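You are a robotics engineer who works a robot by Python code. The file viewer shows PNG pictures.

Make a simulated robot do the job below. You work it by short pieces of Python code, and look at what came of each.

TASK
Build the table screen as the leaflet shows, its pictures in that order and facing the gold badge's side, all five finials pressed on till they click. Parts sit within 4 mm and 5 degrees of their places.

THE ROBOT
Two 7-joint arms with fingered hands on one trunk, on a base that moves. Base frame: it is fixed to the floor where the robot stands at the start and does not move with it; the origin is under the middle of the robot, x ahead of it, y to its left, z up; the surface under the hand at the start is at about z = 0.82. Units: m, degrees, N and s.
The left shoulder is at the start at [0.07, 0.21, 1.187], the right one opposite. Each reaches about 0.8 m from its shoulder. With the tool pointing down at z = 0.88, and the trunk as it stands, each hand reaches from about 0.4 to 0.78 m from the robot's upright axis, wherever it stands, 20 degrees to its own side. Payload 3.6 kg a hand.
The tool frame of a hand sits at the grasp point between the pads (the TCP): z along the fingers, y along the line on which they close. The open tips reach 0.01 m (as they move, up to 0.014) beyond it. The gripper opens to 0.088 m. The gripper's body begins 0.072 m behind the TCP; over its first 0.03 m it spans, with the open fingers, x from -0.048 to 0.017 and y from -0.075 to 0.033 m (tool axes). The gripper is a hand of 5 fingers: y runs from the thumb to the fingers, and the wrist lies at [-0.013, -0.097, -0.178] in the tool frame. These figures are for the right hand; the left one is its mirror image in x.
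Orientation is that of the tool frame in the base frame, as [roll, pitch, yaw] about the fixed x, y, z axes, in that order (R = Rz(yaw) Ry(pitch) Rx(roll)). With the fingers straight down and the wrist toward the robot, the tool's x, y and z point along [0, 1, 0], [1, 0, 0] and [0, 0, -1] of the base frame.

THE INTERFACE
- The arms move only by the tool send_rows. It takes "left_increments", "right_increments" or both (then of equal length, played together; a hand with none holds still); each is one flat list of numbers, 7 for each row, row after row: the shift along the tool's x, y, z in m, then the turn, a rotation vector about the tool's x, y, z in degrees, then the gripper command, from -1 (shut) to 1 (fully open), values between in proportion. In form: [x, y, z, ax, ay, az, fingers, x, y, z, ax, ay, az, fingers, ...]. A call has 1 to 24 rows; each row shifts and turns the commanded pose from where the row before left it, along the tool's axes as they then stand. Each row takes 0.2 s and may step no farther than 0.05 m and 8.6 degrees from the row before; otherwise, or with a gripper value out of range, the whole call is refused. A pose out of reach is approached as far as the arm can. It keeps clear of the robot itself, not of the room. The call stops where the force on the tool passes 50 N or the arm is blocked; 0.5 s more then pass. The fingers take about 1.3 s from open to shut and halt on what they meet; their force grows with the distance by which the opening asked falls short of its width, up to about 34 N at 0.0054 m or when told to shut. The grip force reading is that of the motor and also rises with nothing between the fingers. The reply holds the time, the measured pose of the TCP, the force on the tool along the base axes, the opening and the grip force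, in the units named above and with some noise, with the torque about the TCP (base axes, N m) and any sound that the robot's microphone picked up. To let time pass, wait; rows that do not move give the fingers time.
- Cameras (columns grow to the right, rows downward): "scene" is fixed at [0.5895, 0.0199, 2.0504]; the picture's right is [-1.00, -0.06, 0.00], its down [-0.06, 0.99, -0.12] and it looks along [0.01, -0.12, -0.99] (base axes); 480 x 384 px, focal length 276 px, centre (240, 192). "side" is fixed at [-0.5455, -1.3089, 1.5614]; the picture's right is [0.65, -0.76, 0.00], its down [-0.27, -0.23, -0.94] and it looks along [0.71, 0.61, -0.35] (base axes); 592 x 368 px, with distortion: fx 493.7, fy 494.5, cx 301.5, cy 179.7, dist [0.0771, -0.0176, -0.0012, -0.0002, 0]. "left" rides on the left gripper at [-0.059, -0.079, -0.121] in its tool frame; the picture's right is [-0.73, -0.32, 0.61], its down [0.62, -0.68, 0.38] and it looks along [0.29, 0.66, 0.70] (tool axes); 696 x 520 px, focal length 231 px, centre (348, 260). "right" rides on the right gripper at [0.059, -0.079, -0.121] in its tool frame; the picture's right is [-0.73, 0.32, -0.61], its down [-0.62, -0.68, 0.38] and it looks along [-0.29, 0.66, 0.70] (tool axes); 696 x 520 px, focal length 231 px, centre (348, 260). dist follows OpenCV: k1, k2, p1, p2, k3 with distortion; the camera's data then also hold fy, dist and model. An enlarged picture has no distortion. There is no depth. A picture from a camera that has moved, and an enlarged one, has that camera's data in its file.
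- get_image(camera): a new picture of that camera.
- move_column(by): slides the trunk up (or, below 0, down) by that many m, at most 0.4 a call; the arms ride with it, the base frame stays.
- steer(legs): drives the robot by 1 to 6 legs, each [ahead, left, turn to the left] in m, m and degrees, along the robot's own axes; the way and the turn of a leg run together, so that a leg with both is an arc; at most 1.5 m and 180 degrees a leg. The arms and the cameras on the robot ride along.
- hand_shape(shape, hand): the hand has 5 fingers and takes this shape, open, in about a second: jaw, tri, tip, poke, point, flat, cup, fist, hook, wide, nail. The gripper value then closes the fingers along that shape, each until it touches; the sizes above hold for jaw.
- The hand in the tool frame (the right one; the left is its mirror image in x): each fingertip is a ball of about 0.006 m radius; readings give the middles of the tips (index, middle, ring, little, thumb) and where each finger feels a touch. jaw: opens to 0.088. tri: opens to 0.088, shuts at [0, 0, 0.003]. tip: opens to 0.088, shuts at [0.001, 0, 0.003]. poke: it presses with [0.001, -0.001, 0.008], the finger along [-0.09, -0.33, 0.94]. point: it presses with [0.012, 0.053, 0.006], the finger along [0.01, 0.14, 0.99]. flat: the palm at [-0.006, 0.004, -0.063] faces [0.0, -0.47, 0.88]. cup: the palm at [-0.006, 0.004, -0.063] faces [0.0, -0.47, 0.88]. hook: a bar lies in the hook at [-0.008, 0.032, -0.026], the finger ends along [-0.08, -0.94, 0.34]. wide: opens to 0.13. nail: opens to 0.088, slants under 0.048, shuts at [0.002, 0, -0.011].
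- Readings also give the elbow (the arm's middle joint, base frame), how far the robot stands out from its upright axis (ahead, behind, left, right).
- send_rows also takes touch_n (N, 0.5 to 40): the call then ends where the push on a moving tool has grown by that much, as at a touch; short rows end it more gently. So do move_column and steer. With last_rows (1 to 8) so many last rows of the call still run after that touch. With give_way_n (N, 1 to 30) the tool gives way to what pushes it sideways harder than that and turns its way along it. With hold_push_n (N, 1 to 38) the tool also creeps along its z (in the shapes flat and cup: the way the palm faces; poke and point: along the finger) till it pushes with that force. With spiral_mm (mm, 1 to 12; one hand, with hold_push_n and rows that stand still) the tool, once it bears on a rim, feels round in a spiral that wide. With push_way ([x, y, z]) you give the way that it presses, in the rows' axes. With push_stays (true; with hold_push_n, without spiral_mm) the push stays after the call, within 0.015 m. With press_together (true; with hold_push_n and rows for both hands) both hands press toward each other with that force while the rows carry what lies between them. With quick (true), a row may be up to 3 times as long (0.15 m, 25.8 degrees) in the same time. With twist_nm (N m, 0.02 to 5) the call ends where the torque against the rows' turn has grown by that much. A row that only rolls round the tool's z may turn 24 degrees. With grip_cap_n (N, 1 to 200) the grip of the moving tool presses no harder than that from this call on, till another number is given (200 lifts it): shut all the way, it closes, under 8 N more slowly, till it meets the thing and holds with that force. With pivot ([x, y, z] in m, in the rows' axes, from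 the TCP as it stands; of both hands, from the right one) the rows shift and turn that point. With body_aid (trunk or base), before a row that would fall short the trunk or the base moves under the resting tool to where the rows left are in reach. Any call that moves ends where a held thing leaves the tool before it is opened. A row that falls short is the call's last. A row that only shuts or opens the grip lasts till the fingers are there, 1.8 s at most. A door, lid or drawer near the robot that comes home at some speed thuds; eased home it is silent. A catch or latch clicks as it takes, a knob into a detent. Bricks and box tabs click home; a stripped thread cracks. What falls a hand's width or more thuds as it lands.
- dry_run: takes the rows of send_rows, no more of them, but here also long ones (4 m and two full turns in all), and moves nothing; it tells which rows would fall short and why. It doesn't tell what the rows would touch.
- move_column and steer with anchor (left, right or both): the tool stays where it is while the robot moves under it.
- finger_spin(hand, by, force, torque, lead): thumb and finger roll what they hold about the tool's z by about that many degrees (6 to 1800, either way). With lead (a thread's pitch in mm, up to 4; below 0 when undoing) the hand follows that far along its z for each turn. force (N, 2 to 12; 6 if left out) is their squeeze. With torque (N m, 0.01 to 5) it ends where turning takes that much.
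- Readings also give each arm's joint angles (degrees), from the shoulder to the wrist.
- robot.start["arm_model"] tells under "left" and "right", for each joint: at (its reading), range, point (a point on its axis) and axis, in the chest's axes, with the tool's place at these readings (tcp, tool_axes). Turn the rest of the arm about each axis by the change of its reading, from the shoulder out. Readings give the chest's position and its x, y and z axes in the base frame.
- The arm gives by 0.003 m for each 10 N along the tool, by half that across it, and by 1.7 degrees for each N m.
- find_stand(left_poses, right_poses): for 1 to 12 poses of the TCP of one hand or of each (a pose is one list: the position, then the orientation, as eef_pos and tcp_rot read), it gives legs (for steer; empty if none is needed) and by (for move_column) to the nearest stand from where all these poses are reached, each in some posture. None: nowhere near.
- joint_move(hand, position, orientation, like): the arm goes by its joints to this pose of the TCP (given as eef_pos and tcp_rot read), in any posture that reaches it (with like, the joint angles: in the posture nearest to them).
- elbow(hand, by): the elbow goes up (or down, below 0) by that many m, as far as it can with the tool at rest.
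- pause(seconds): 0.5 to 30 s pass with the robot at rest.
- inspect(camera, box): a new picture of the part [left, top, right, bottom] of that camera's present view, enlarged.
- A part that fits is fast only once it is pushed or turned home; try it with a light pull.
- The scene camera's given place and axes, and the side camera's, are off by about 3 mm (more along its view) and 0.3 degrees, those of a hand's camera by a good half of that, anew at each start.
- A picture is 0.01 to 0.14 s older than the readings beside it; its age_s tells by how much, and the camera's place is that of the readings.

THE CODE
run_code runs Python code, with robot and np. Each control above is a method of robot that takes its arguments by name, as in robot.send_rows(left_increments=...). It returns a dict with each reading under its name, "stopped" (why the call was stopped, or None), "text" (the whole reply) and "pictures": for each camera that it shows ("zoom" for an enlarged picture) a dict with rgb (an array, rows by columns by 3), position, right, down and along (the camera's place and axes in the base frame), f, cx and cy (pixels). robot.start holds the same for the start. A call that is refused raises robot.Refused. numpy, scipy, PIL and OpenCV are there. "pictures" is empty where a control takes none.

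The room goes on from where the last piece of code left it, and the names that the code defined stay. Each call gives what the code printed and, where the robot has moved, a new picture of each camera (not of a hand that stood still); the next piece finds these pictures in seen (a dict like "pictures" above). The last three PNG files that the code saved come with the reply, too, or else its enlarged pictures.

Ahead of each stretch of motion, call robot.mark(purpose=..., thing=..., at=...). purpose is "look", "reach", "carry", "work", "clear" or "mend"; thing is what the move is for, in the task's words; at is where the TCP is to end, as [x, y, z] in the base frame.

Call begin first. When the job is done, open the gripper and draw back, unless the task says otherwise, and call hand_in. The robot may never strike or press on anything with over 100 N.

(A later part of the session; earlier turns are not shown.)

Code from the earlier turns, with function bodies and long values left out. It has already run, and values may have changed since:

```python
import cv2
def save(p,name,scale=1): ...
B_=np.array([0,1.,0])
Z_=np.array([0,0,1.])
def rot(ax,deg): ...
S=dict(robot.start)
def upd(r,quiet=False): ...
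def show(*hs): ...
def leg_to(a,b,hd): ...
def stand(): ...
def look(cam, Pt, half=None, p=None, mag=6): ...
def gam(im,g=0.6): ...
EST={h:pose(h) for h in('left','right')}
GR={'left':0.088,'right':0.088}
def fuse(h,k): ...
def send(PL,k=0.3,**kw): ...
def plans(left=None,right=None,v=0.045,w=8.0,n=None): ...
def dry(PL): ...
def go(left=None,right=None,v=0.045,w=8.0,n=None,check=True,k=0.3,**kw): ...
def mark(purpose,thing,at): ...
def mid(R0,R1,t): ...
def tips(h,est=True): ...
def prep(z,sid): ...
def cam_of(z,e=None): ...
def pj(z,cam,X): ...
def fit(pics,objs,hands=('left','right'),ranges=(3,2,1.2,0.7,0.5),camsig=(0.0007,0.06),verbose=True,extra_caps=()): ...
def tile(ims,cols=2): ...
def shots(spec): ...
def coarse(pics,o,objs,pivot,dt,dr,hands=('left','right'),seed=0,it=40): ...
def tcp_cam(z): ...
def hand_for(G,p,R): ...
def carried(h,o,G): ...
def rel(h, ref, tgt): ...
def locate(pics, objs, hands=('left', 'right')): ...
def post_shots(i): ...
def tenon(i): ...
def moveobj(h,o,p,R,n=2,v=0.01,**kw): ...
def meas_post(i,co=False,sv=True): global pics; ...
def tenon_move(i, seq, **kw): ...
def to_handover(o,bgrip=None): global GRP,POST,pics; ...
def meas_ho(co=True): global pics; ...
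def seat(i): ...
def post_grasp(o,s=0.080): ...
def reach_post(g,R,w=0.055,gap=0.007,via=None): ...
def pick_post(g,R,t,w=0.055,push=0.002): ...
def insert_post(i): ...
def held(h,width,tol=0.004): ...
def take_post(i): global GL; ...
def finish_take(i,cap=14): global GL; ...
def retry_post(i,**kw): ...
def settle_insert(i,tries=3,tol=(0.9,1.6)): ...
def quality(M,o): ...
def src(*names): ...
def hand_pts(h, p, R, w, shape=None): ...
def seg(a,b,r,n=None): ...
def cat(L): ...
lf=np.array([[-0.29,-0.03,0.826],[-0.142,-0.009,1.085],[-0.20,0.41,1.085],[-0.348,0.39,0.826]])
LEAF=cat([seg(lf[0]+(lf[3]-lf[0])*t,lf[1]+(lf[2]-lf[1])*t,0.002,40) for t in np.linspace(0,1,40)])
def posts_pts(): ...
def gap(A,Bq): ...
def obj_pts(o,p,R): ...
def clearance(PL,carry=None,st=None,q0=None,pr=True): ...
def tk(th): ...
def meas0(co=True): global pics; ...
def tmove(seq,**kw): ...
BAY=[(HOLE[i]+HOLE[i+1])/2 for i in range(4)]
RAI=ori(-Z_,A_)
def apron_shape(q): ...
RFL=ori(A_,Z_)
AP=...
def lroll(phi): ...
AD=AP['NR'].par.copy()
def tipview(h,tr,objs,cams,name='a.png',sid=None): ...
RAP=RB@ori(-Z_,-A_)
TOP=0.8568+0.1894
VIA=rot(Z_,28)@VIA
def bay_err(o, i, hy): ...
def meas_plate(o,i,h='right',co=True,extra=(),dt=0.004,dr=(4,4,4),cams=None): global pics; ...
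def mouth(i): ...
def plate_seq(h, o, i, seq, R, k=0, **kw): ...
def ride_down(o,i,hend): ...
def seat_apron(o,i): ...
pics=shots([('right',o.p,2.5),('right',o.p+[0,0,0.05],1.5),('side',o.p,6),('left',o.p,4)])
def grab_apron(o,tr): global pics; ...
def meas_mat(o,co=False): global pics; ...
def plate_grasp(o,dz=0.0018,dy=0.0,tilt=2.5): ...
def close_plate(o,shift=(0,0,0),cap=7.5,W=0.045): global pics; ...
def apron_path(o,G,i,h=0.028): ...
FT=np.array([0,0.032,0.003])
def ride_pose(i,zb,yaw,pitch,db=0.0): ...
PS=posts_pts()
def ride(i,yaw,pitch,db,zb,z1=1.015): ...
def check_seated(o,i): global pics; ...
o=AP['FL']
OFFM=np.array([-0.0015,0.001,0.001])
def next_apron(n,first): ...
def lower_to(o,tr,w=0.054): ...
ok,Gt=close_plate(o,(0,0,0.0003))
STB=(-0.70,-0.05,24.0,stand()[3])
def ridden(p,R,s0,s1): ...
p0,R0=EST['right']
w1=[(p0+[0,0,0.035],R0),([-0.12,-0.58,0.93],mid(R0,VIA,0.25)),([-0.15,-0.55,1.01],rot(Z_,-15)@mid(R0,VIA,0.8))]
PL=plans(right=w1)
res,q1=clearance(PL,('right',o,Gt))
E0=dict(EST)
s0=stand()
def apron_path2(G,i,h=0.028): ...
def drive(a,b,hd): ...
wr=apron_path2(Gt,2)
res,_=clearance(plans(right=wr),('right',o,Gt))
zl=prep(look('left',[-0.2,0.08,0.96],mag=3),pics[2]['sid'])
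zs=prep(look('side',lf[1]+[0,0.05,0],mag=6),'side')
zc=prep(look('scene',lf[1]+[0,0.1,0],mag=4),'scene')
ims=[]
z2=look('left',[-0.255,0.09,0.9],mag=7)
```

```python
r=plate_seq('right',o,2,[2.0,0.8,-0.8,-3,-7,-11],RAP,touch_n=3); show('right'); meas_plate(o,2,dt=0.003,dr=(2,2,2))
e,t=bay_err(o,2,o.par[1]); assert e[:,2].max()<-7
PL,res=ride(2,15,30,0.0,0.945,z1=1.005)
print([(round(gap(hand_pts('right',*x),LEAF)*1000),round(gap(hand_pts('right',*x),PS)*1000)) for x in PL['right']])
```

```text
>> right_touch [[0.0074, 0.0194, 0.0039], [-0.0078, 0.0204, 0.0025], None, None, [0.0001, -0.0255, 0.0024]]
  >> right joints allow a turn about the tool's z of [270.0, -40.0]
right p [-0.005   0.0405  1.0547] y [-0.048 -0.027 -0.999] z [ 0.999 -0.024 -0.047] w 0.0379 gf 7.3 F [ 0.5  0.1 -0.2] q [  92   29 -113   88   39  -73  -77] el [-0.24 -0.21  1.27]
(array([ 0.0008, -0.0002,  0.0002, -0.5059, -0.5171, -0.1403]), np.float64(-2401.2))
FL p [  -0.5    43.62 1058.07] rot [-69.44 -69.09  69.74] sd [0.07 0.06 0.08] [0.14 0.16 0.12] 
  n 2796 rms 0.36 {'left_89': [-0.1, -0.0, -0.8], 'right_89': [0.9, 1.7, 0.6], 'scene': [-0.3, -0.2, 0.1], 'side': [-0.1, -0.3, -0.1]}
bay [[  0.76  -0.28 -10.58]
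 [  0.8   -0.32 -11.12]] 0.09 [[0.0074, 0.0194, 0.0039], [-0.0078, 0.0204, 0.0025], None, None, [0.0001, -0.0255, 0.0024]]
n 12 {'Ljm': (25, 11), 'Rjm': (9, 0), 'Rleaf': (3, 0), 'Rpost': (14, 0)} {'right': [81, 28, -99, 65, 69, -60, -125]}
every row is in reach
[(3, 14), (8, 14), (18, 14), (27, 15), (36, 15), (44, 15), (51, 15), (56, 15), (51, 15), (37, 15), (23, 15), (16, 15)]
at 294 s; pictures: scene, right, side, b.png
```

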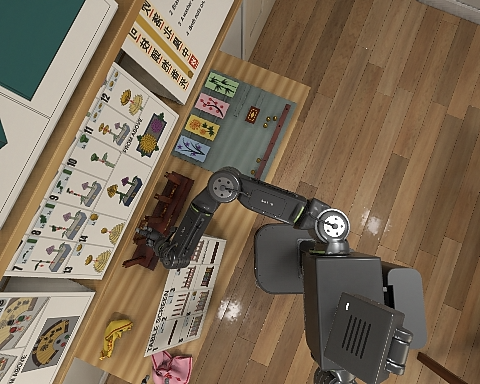

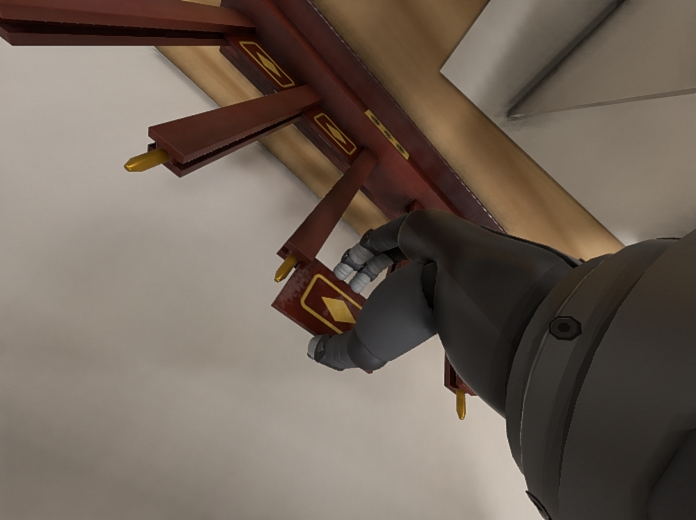

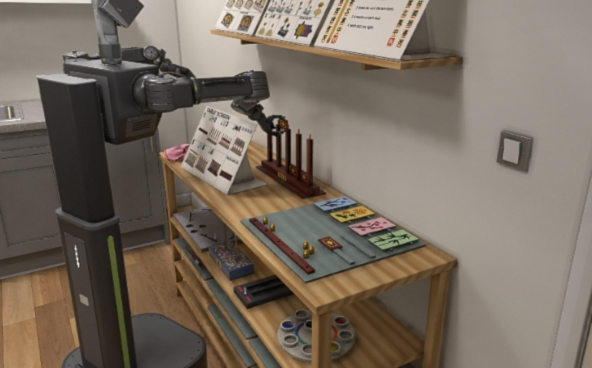

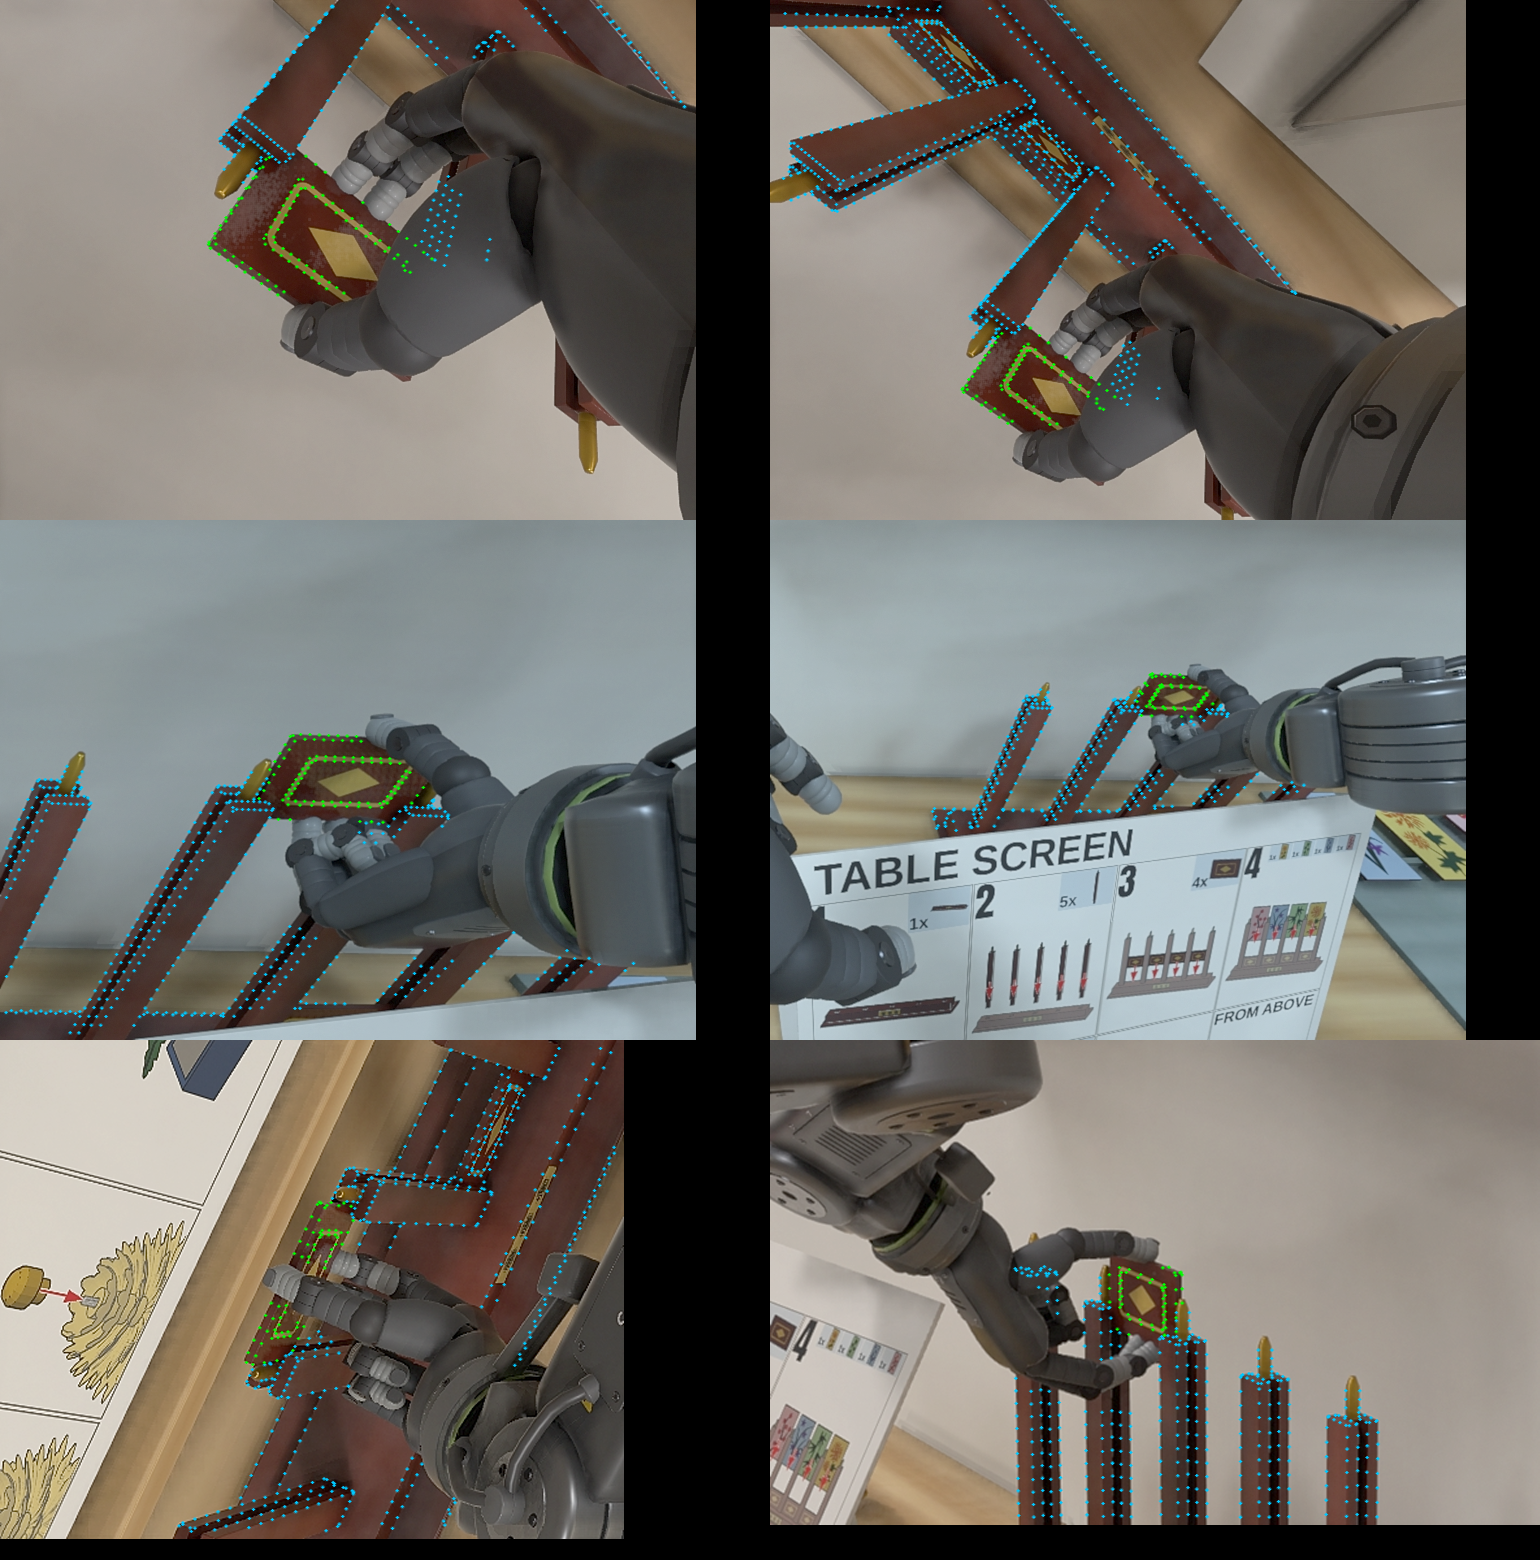

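```python
def ride_out(PL,i):
    PL={'right':[(p,R,0.054 if k<2 else 0.06) for k,(p,R,w) in enumerate(PL['right'])]}
    send(PL,k=0); show('right')
    save(tile([gam(look('left',EST['right'][0]+[-0.06,0,0.08],mag=3)['rgb'],0.7),gam(look('side',EST['right'][0]+[-0.05,0,0.06],mag=5)['rgb'],0.7),gam(look('right',EST['right'][0],mag=2)['rgb'],0.7)]),'c.png')
    p0,R0=EST['right']; tip=p0+R0@FT; R1=rot(B_,4)@R0; p1=tip+[-0.017,0,0.001]-R1@FT
    PL2=plans(right=[(p1,R1,0.06)],v=0.01); res,_=clearance(PL2); assert res['Rleaf'][0]>0.005
    mark('clear','apron',p1); send(PL2,k=0); print(S.get('text','')[-200:] if 'thud' in S.get('text','') else 'no thud')
ride_out(PL,2); check_seated(o,2)
```

```text
>> right joints allow a turn about the tool's z of [180.0, -100.0]
right p [0.0099 0.0445 0.9682] y [-0.483 -0.125 -0.867] z [ 0.837  0.227 -0.498] w 0.0616 gf 0.0 F [-0.3 -0.9 -0.4] q [  86   28 -109   68   73  -55 -121] el [-0.24 -0.21  1.24]
n 2 {'Ljm': (32, 1), 'Rjm': (20, 1), 'Rleaf': (18, 0), 'Rpost': (17, 0)} {'right': [82, 29, -101, 66, 74, -61, -126]}
  >> right joints allow a turn about the tool's z of [170.0, -100.0]
no thud
FL p [ -1.34  43.98 879.35] rot [-69.34 -68.72  69.45] sd [0.08 0.16 0.16] [0.49 0.2  0.16] 
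  n 2822 rms 0.356 {'left_90': [-0.2, 0.1, -0.9], 'right_90': [1.7, 1.8, 1.2], 'scene': [-0.0, -0.3, -0.1], 'side': [-0.1, -0.3, -0.1]}
[ 0.2892  0.2097 22.5557]
at 299 s; pictures: scene, right, side, c.png, a.png
```

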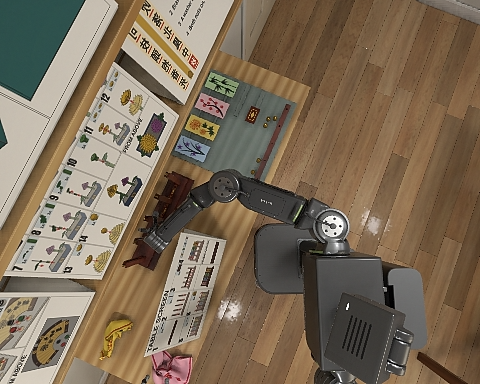

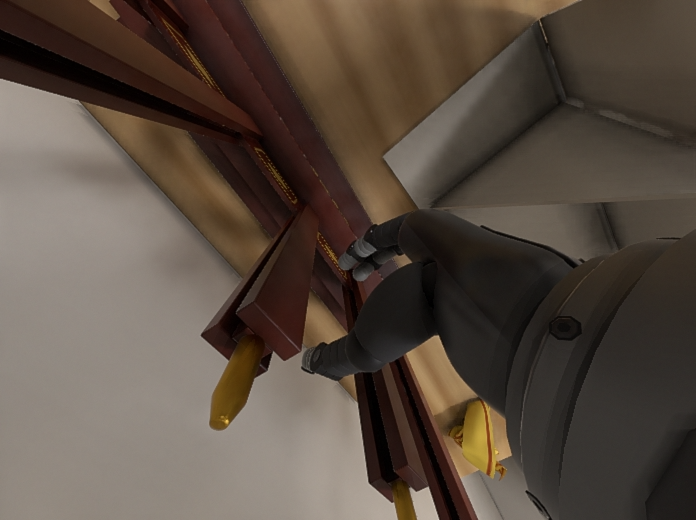

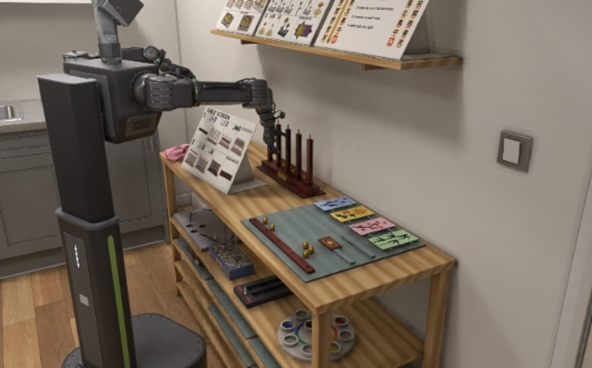

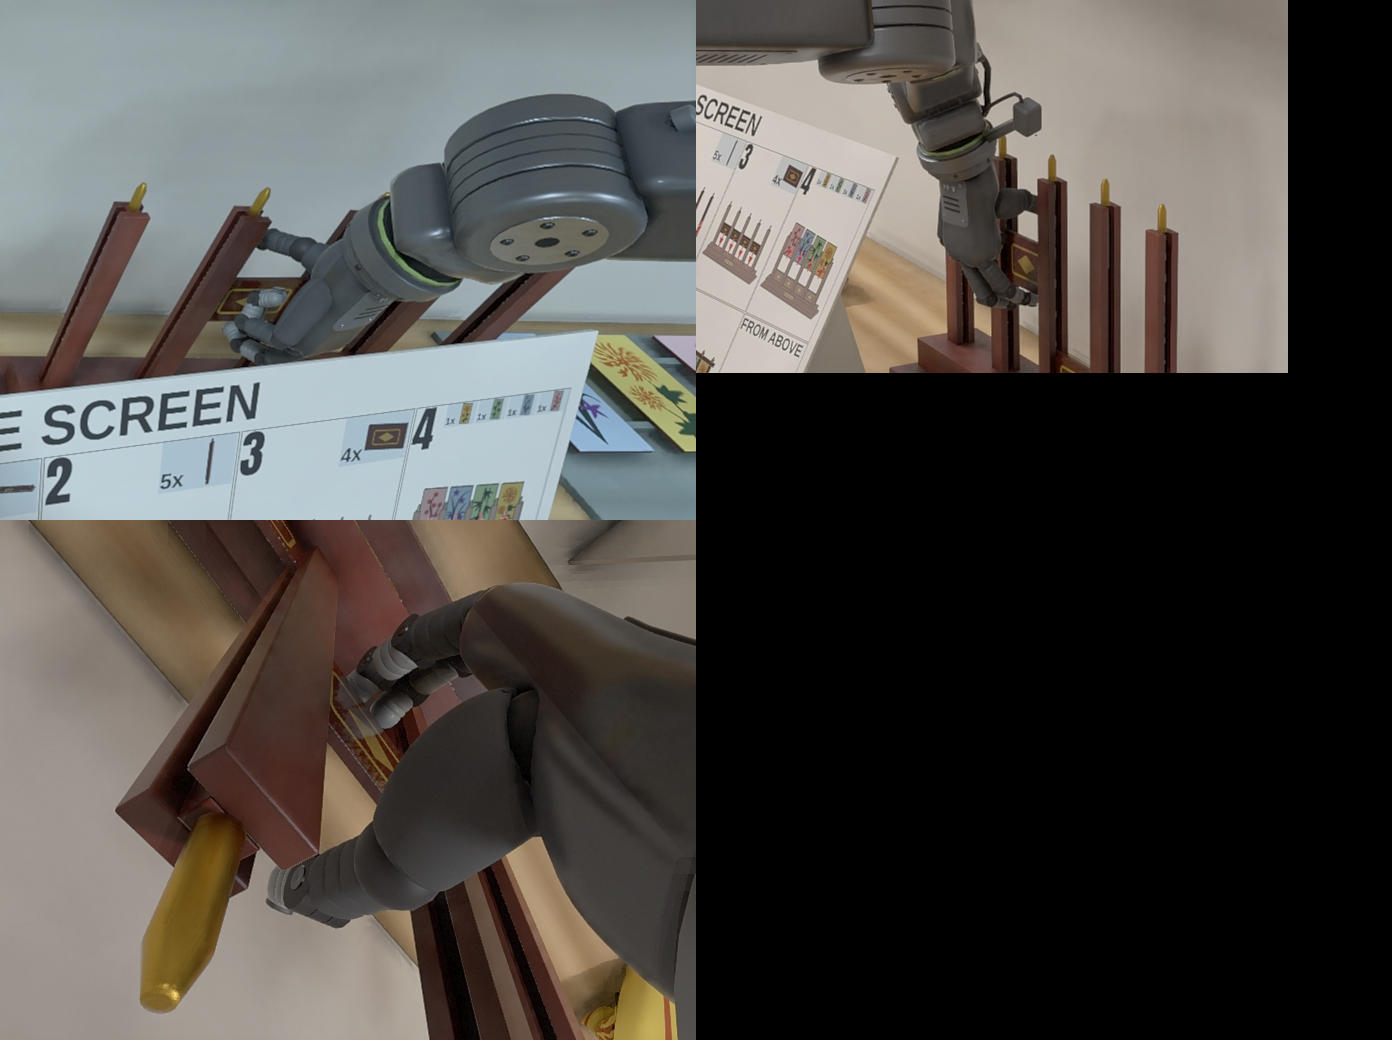

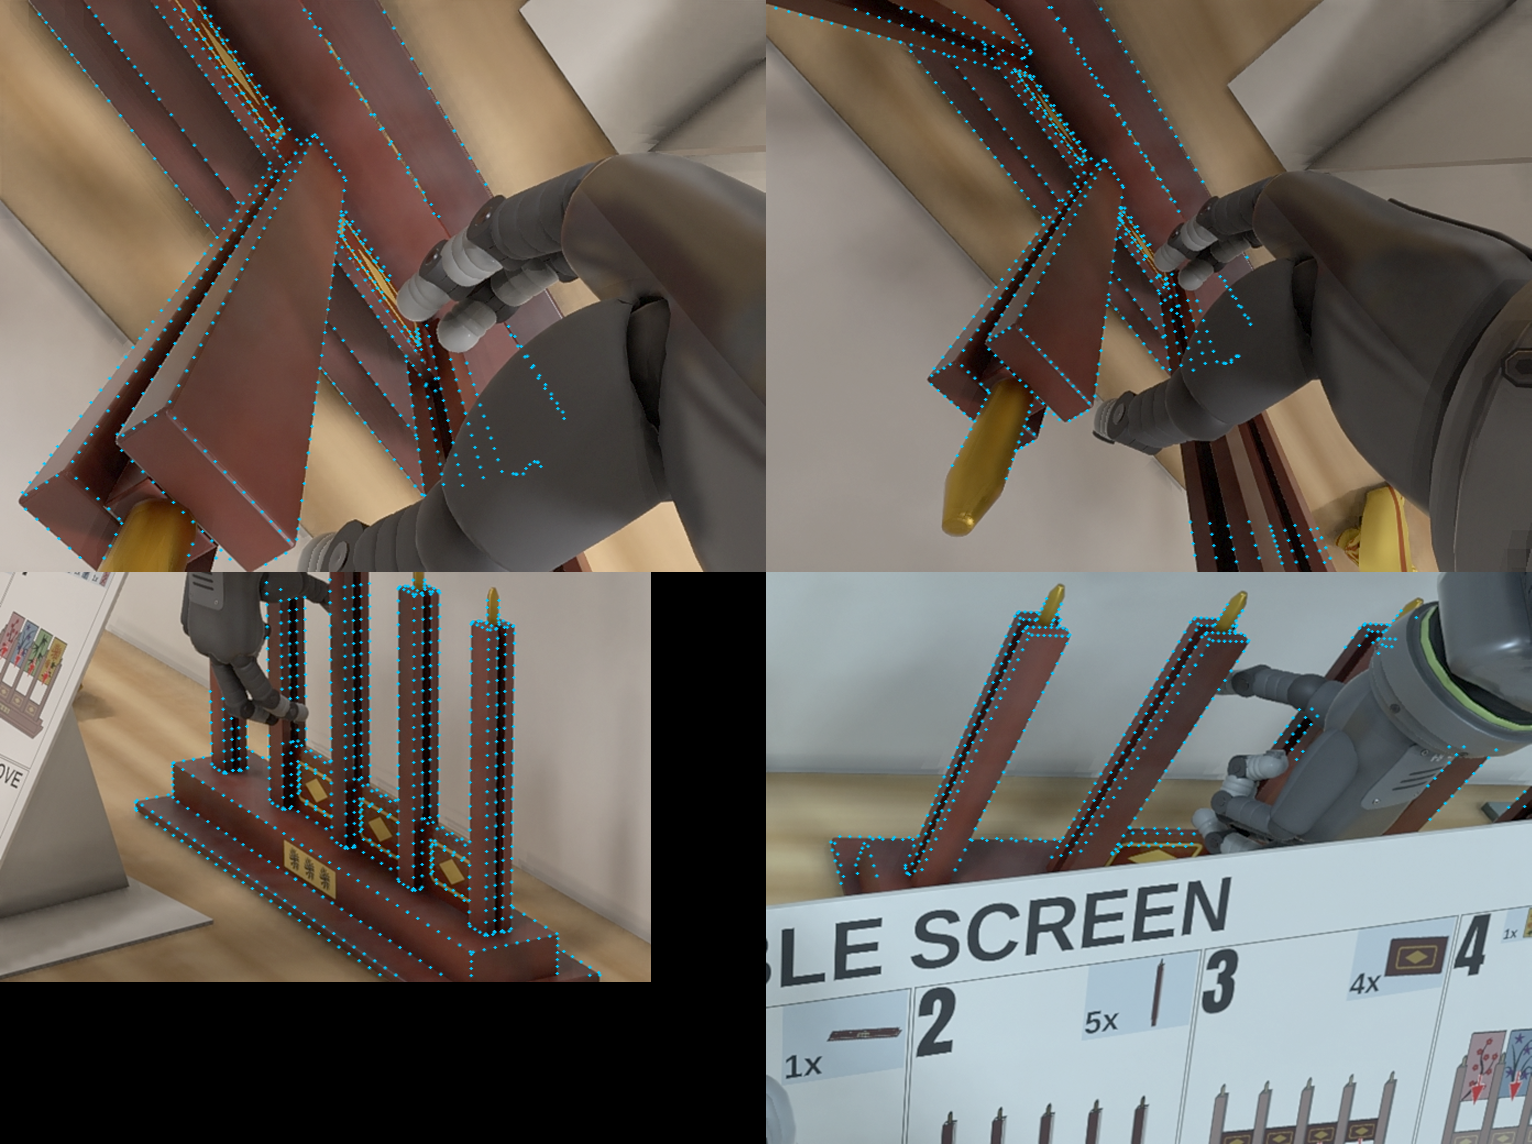

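```python
o=AP['NL']; p0,R0=EST['right']
first=[(p0+[-0.008,0,0.06],R0,0.06),(p0+[-0.035,-0.005,0.12],mid(R0,rot(Z_,15)@RAI,0.3),0.07),([-0.05,-0.07,1.12],rot(Z_,15)@mid(VIA,RAI,0.85),0.088),([-0.07,-0.19,1.09],rot(Z_,12)@mid(VIA,RAI,0.4),0.088)]
def next_apron(n,first):
    ga,Ra=plate_grasp(n); ga=ga+OFFM
    return first+[([-0.11,-0.33,1.02],VIA,0.088),(ga+[0.0,0.04,0.09],mid(Ra,VIA,0.2),0.07),(ga+[0,0,0.04],Ra,0.058),(ga+[0,0,0.014],Ra,0.058)]
wr=next_apron(o,first); PL=plans(right=wr); res,_=clearance(PL); t=dry(PL); print(t)
assert res['Rleaf'][0]>0.012 and res['Rpost'][0]>0.01 and t.startswith('every')
mark('reach','apron',wr[-1][0]); go(right=wr); show('right'); tr=meas_mat(o)
tr=lower_to(o,tr)
```

```text
n 31 {'Ljm': (25, 30), 'Rjm': (16, 2), 'Rleaf': (12, 4), 'Rpost': (18, 0), 'Rtable': (12, 30)} {'right': [14, 92, -85, 62, 54, 22, 62]}
every row is in reach
  >> right joints allow a turn about the tool's z of [80.0, 0.0]
  >> right joints allow a turn about the tool's z of [0.0, -30.0]
right p [-0.1781 -0.5949  0.8534] y [0.999 0.003 0.042] z [ 0.042  0.005 -0.999] w 0.0582 gf 0.1 F [-0.2 -0.3 -0.2] q [ 133  122 -146   65  102  -31  -37] el [-0.52 -0.5   1.15]
NL p [-175.61 -596.08  838.36] rot [ -0.33   0.03 -90.08] sd [0.73 0.77 0.85] [0.13 0.21 0.13] 
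  n 439 rms 0.303 {'right_91': [-0.2, 0.2, 0.0], 'scene': [0.3, 0.2, -0.0], 'side': [-0.1, -0.3, -0.2]}
in tool [-1.1  0.3 14.4] off (array([ 0.7 , -0.13, -1.19]), array([ 0.35, -0.16, -0.21])) 
 tips in plate [[-7.1, 33.5, 13.2], [6.8, 34.3, 13.8], [-1.5, -36.9, 10.2]]
  >> right joints allow a turn about the tool's z of [0.0, -30.0]
right p [-0.1763 -0.5958  0.8416] y [0.999 0.    0.038] z [ 0.038 -0.007 -0.999] w 0.0533 gf 0.1 F [0.4 0.1 0.1] q [ 140  125 -146   62   96  -34  -38] el [-0.52 -0.48  1.13]
NL p [-175.45 -595.72  837.98] rot [ -0.36   0.05 -89.94] sd [0.73 0.77 0.85] [0.13 0.22 0.14] 
  n 424 rms 0.307 {'right_92': [0.7, 0.3, -0.5], 'scene': [0.5, 0.5, -0.1], 'side': [-0.1, -0.2, -0.3]}
in tool [ 0.6 -0.1  1.3] off (array([ 0.39, -0.39, -1.58]), array([ 0.02,  0.16, -0.07])) 
 tips in plate [[-6.5, 32.5, -0.5], [8.4, 33.1, 0.1], [0.0, -32.1, -3.1]]
at 308 s; pictures: scene, right, side, b.png
```

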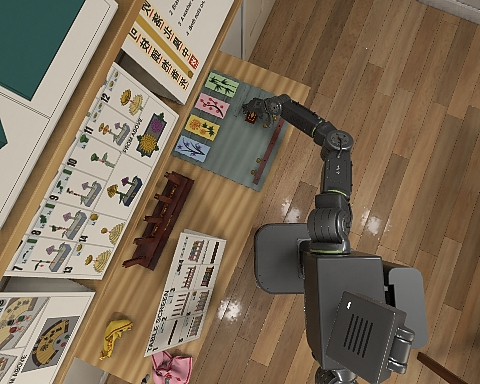

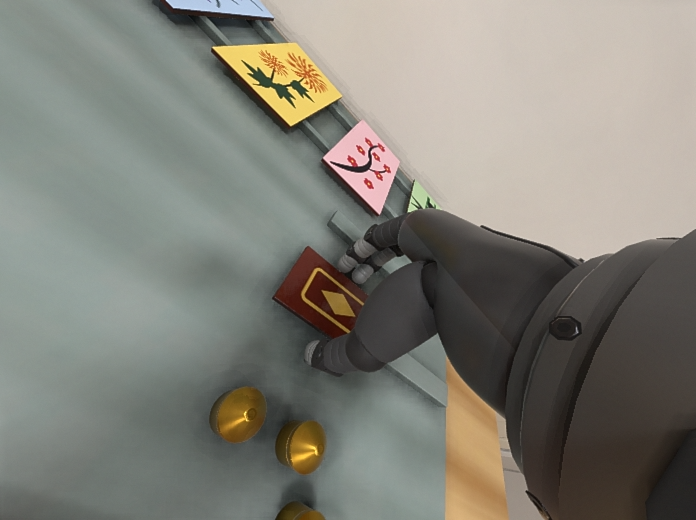

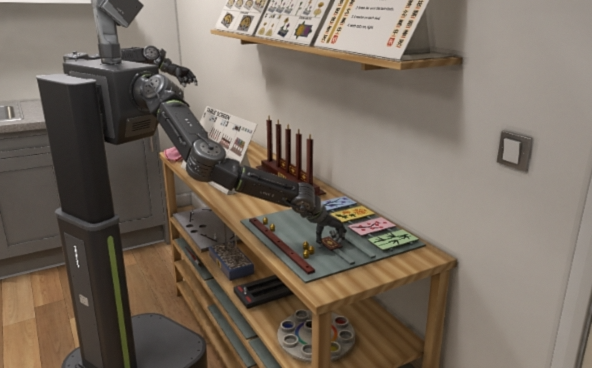

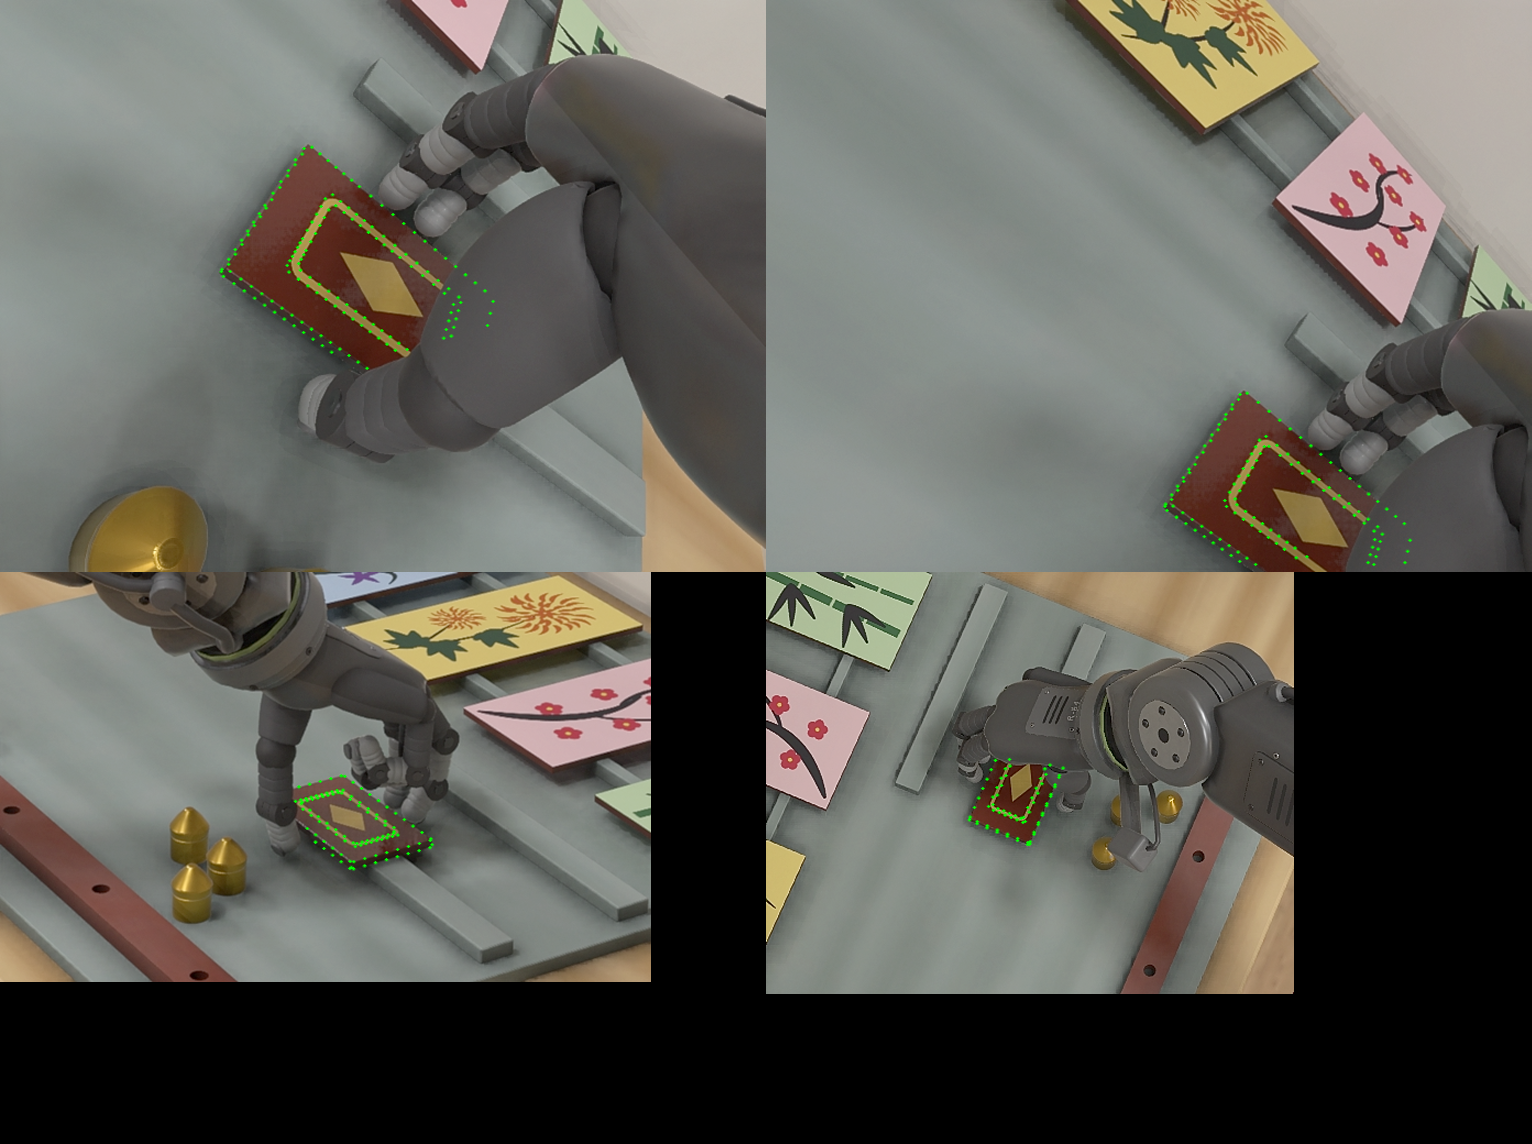

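```python
ok,Gt=close_plate(o,(0,0,0.0003)); assert ok
p0,R0=EST['right']; GR['right']=0.0
wr=[(p0+[0,0,0.035],R0),(p0+[0.005,0.04,0.09],mid(R0,VIA,0.2)),([-0.11,-0.33,1.02],VIA)]+apron_path2(Gt,3)
PL=plans(right=wr); res,_=clearance(PL,('right',o,Gt)); print(dry(PL))
```

```text
STOPPED: stopped in row 3 (right hand): the held thing left the tool; the commanded pose is now the measured one
  >> left_mean force [-0.22, 0.11, -0.13]
  >> right_mean force [0.15, 0.0, 0.37]
  >> right_touch [[0.0067, 0.0137, 0.0056], [-0.0055, 0.0135, 0.0076], None, None, [0.0004, -0.0114, 0.0043]]
  >> right joints allow a turn about the tool's z of [0.0, -30.0]
  >> stopped in row 3 (right hand) the held thing left the tool; the commanded pose is now the measured one
right p [-0.1763 -0.5965  0.8407] y [0.999 0.002 0.038] z [ 0.038 -0.003 -0.999] w 0.0248 gf 5.0 F [-0.5  1.5  0.8] q [ 141  126 -145   62   94  -34  -38] el [-0.52 -0.48  1.13]
NL p [-174.13 -592.06  833.37] rot [ -1.97   4.85 -86.78] sd [0.75 0.78 0.89] [0.27 0.47 0.35] 
  n 145 rms 0.463 {'right_93': [0.2, -0.2, -0.8], 'scene': [0.4, 0.0, -0.0], 'side': [-0.2, -0.1, -0.5]}
ok False [3.1 1.1 6.7] [[-0.998, 0.056, -0.036], [0.052, 0.992, 0.116], [0.042, 0.114, -0.993]] [[0.0071, 0.0175, 0.0024], [-0.0077, 0.0168, 0.0024], [-0.0214, -0.0065, -0.052], [-0.0317, -0.0064, -0.0571], [0.0006, -0.0158, 0.0015]]
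Traceback (most recent call last):
  File "code128", line 1, in <module>
    ok,Gt=close_plate(o,(0,0,0.0003)); assert ok
                                              ^^
AssertionError
at 315 s; pictures: scene, right, side, a.png
```

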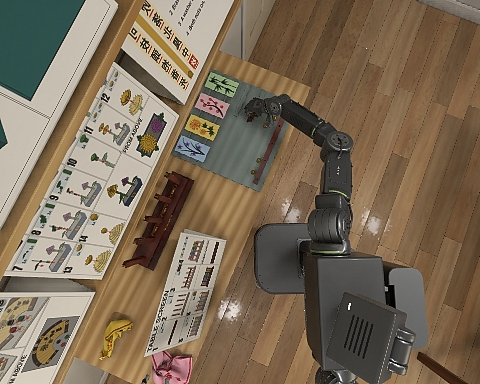

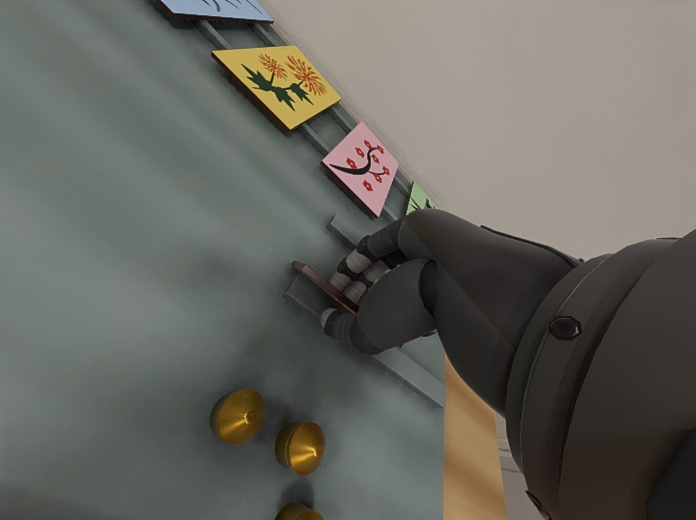

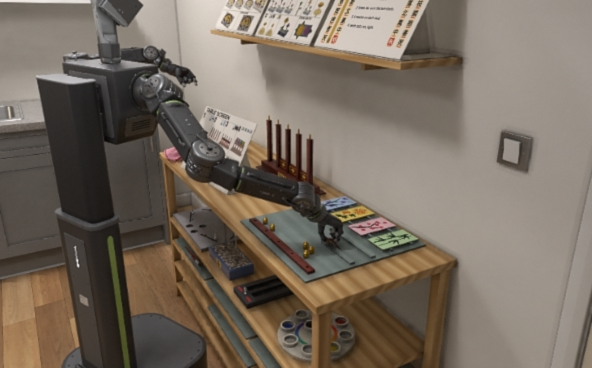

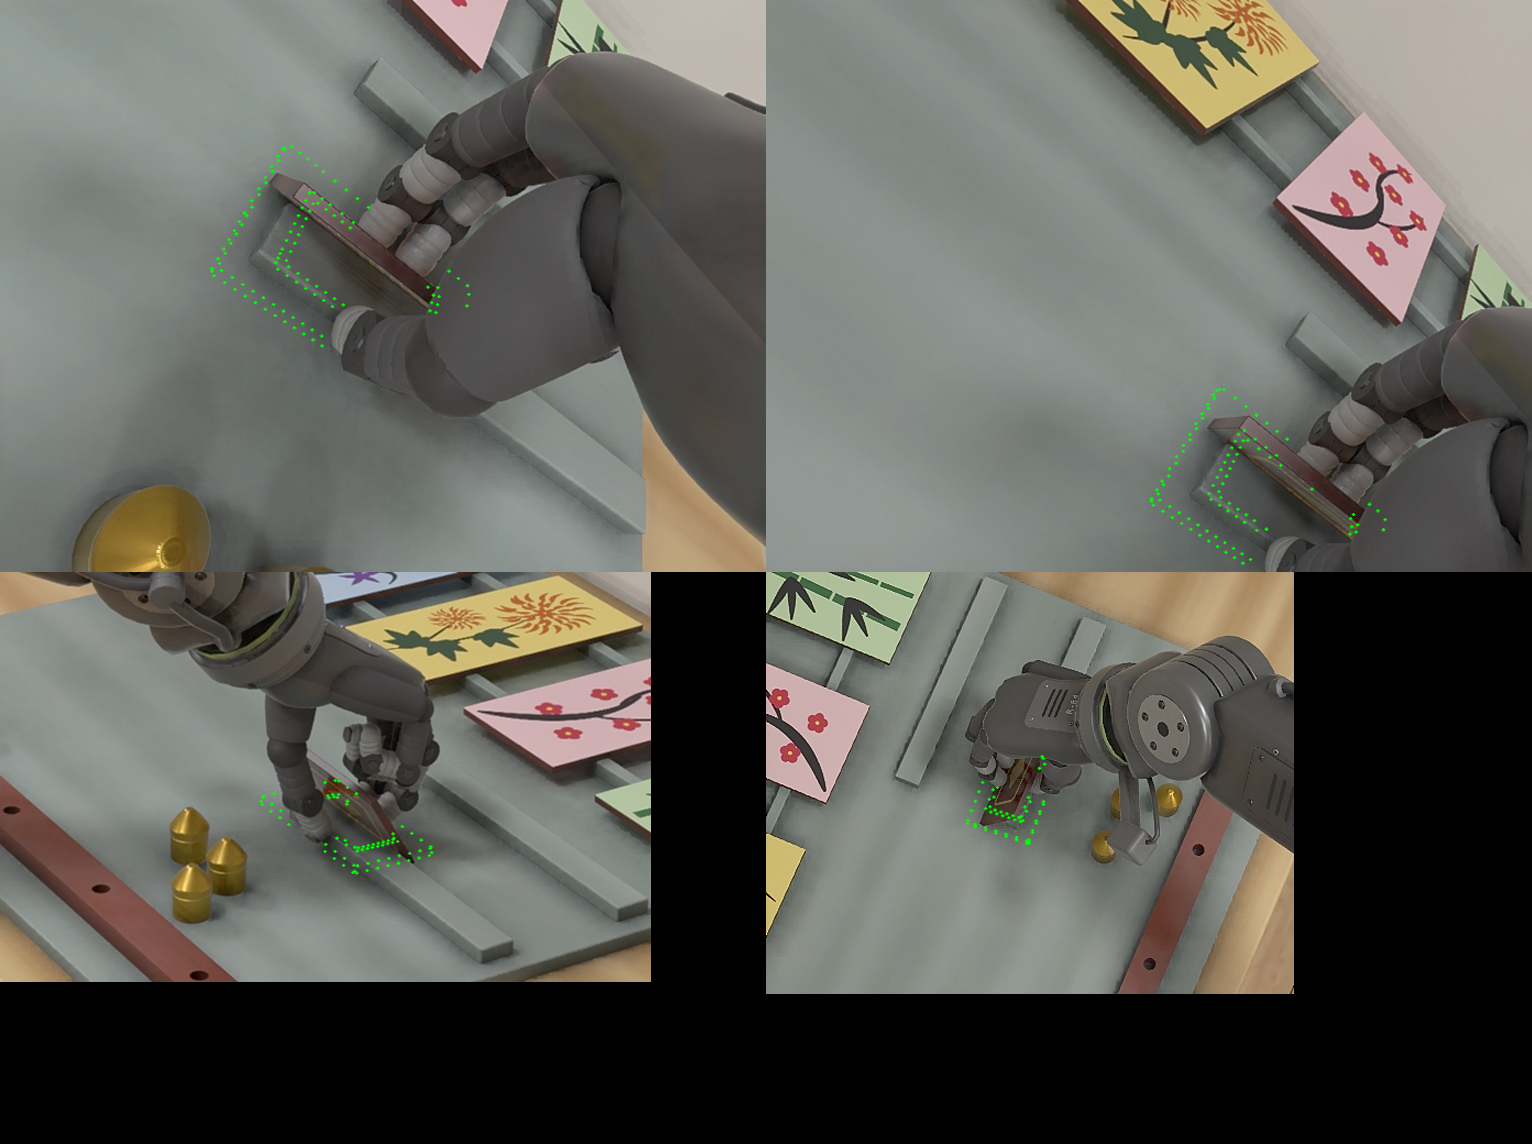

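```python
best_=None
o.p=np.array([-0.176,-0.5957,0.847]); o.R=rot(B_,52)@RFL; o.st=0.005;o.sr=8
pics=shots([('right',o.p,3),('side',o.p,6),('scene',o.p,6)])
print(coarse(pics,o,[o],o.p,[0.006,0.003,0.005],[2,14,4])); fit(pics,[o],ranges=(1.2,0.7,0.5),camsig=(0.001,0.08)); print(o.R.round(3),o.w([0,AD[1],0]),o.w([0,-AD[1],0]),tips('right').round(4))
tipview('right',tcp_cam(pics[0]),[o],[('right',3.5),('side',6),('scene',6)],sid=pics[0]['sid'])
```

```text
(array([ 0.0005, -0.0018, -0.005 , -1.9523,  7.0916, -2.3447]), np.float64(-903.5))
NL p [-176.55 -596.68  844.08] rot [-45.83  45.04 -84.55] sd [0.84 0.76 1.23] [0.63 0.24 0.41] 
  n 127 rms 0.447 {'right_94': [0.5, -0.9, 0.1], 'scene': [-0.7, 0.5, -0.2], 'side': [-0.1, -0.4, -0.6]}
[[-0.041  0.53   0.847]
 [-0.999 -0.049 -0.017]
 [ 0.032 -0.846  0.532]] [-0.1646 -0.5978  0.8251] [-0.1885 -0.5956  0.8631] [[-0.1588 -0.5894  0.8389]
 [-0.1594 -0.6042  0.839 ]
 [-0.1848 -0.6178  0.8925]
 [-0.1849 -0.628   0.8976]
 [-0.1921 -0.596   0.8386]]
at 324 s; pictures: a.png
```

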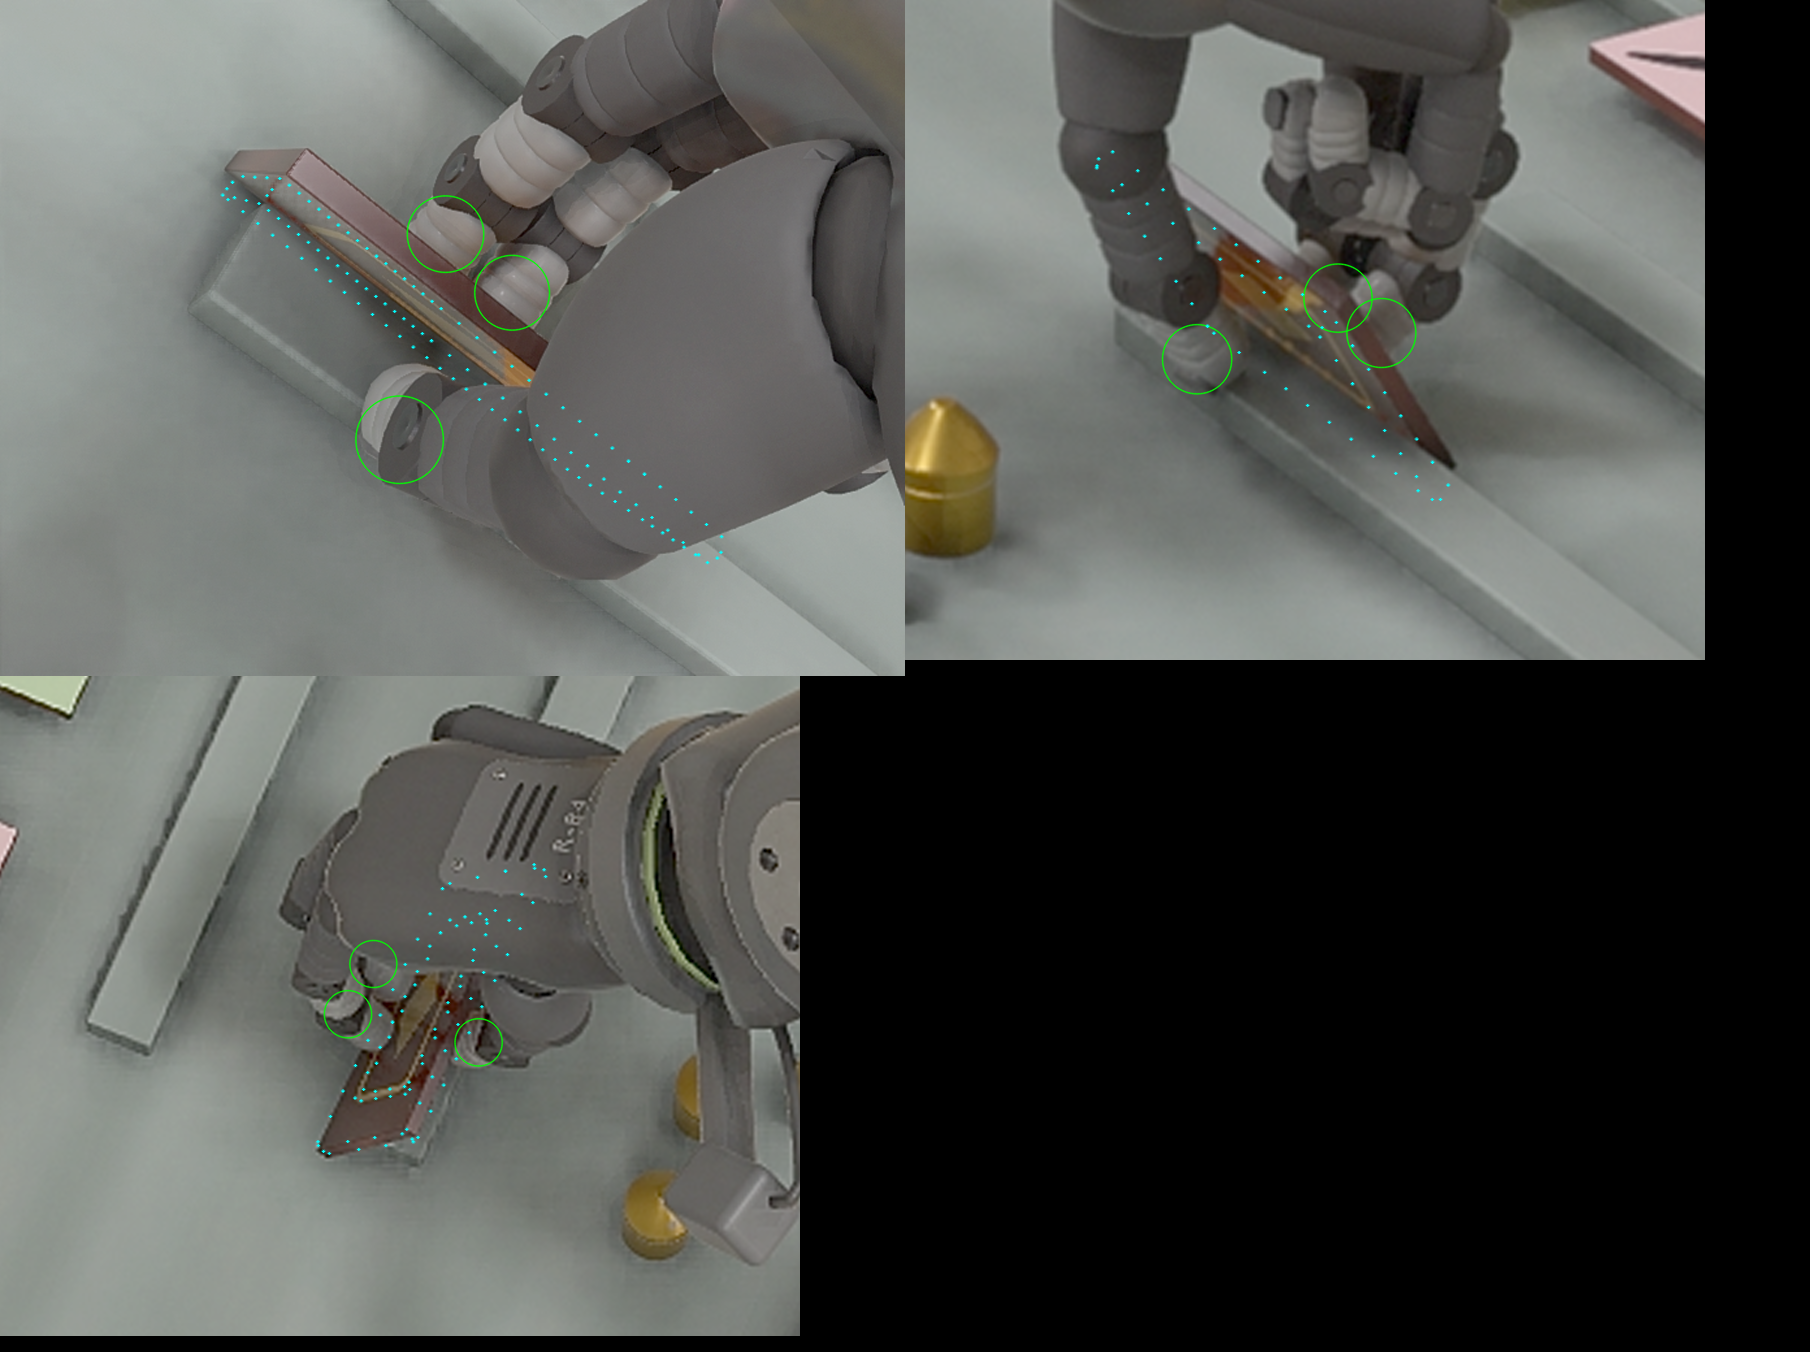

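```python
p,R=EST['right']; mark('mend','apron',p)
send({'right':[(p,R,w) for w in (0.026,0.034,0.042,0.05,0.058,0.066,0.066)]},k=0); show('right')
o.p=np.array([-0.178,-0.596,0.8377]); o.R=RFL.copy(); tr=meas_mat(o,True)
```

```text
>> left_mean force [0.06, -0.12, -0.06]
  >> right_mean force [0.08, 0.1, 0.04]
  >> right joints allow a turn about the tool's z of [0.0, -30.0]
right off plan by [1.8 0.9 3.5] [0. 0. 0.]
right p [-0.1745 -0.5957  0.8442] y [0.999 0.002 0.038] z [ 0.038 -0.003 -0.999] w 0.0647 gf 0.0 F [-0.5 -0.9 -0.6] q [ 140  126 -145   62   94  -35  -37] el [-0.52 -0.48  1.13]
NL p [-173.02 -595.57  836.45] rot [  1.25   1.04 -88.6 ] sd [0.74 0.77 0.88] [0.26 0.31 0.26] 
  n 276 rms 0.489 {'right_96': [0.8, -0.9, -0.5], 'scene': [-0.3, 0.4, -0.2], 'side': [-0.5, -0.1, -0.9]}
in tool [0.7 0.6 7. ] off (array([2.41, 0.34, 2.74]), array([-0.13, -0.06, -0.16])) 
 tips in plate [[-6.9, 37.0, 5.6], [7.8, 37.8, 4.9], [-0.6, -40.6, 3.4]]
at 330 s; pictures: scene, right, side, b.png
```

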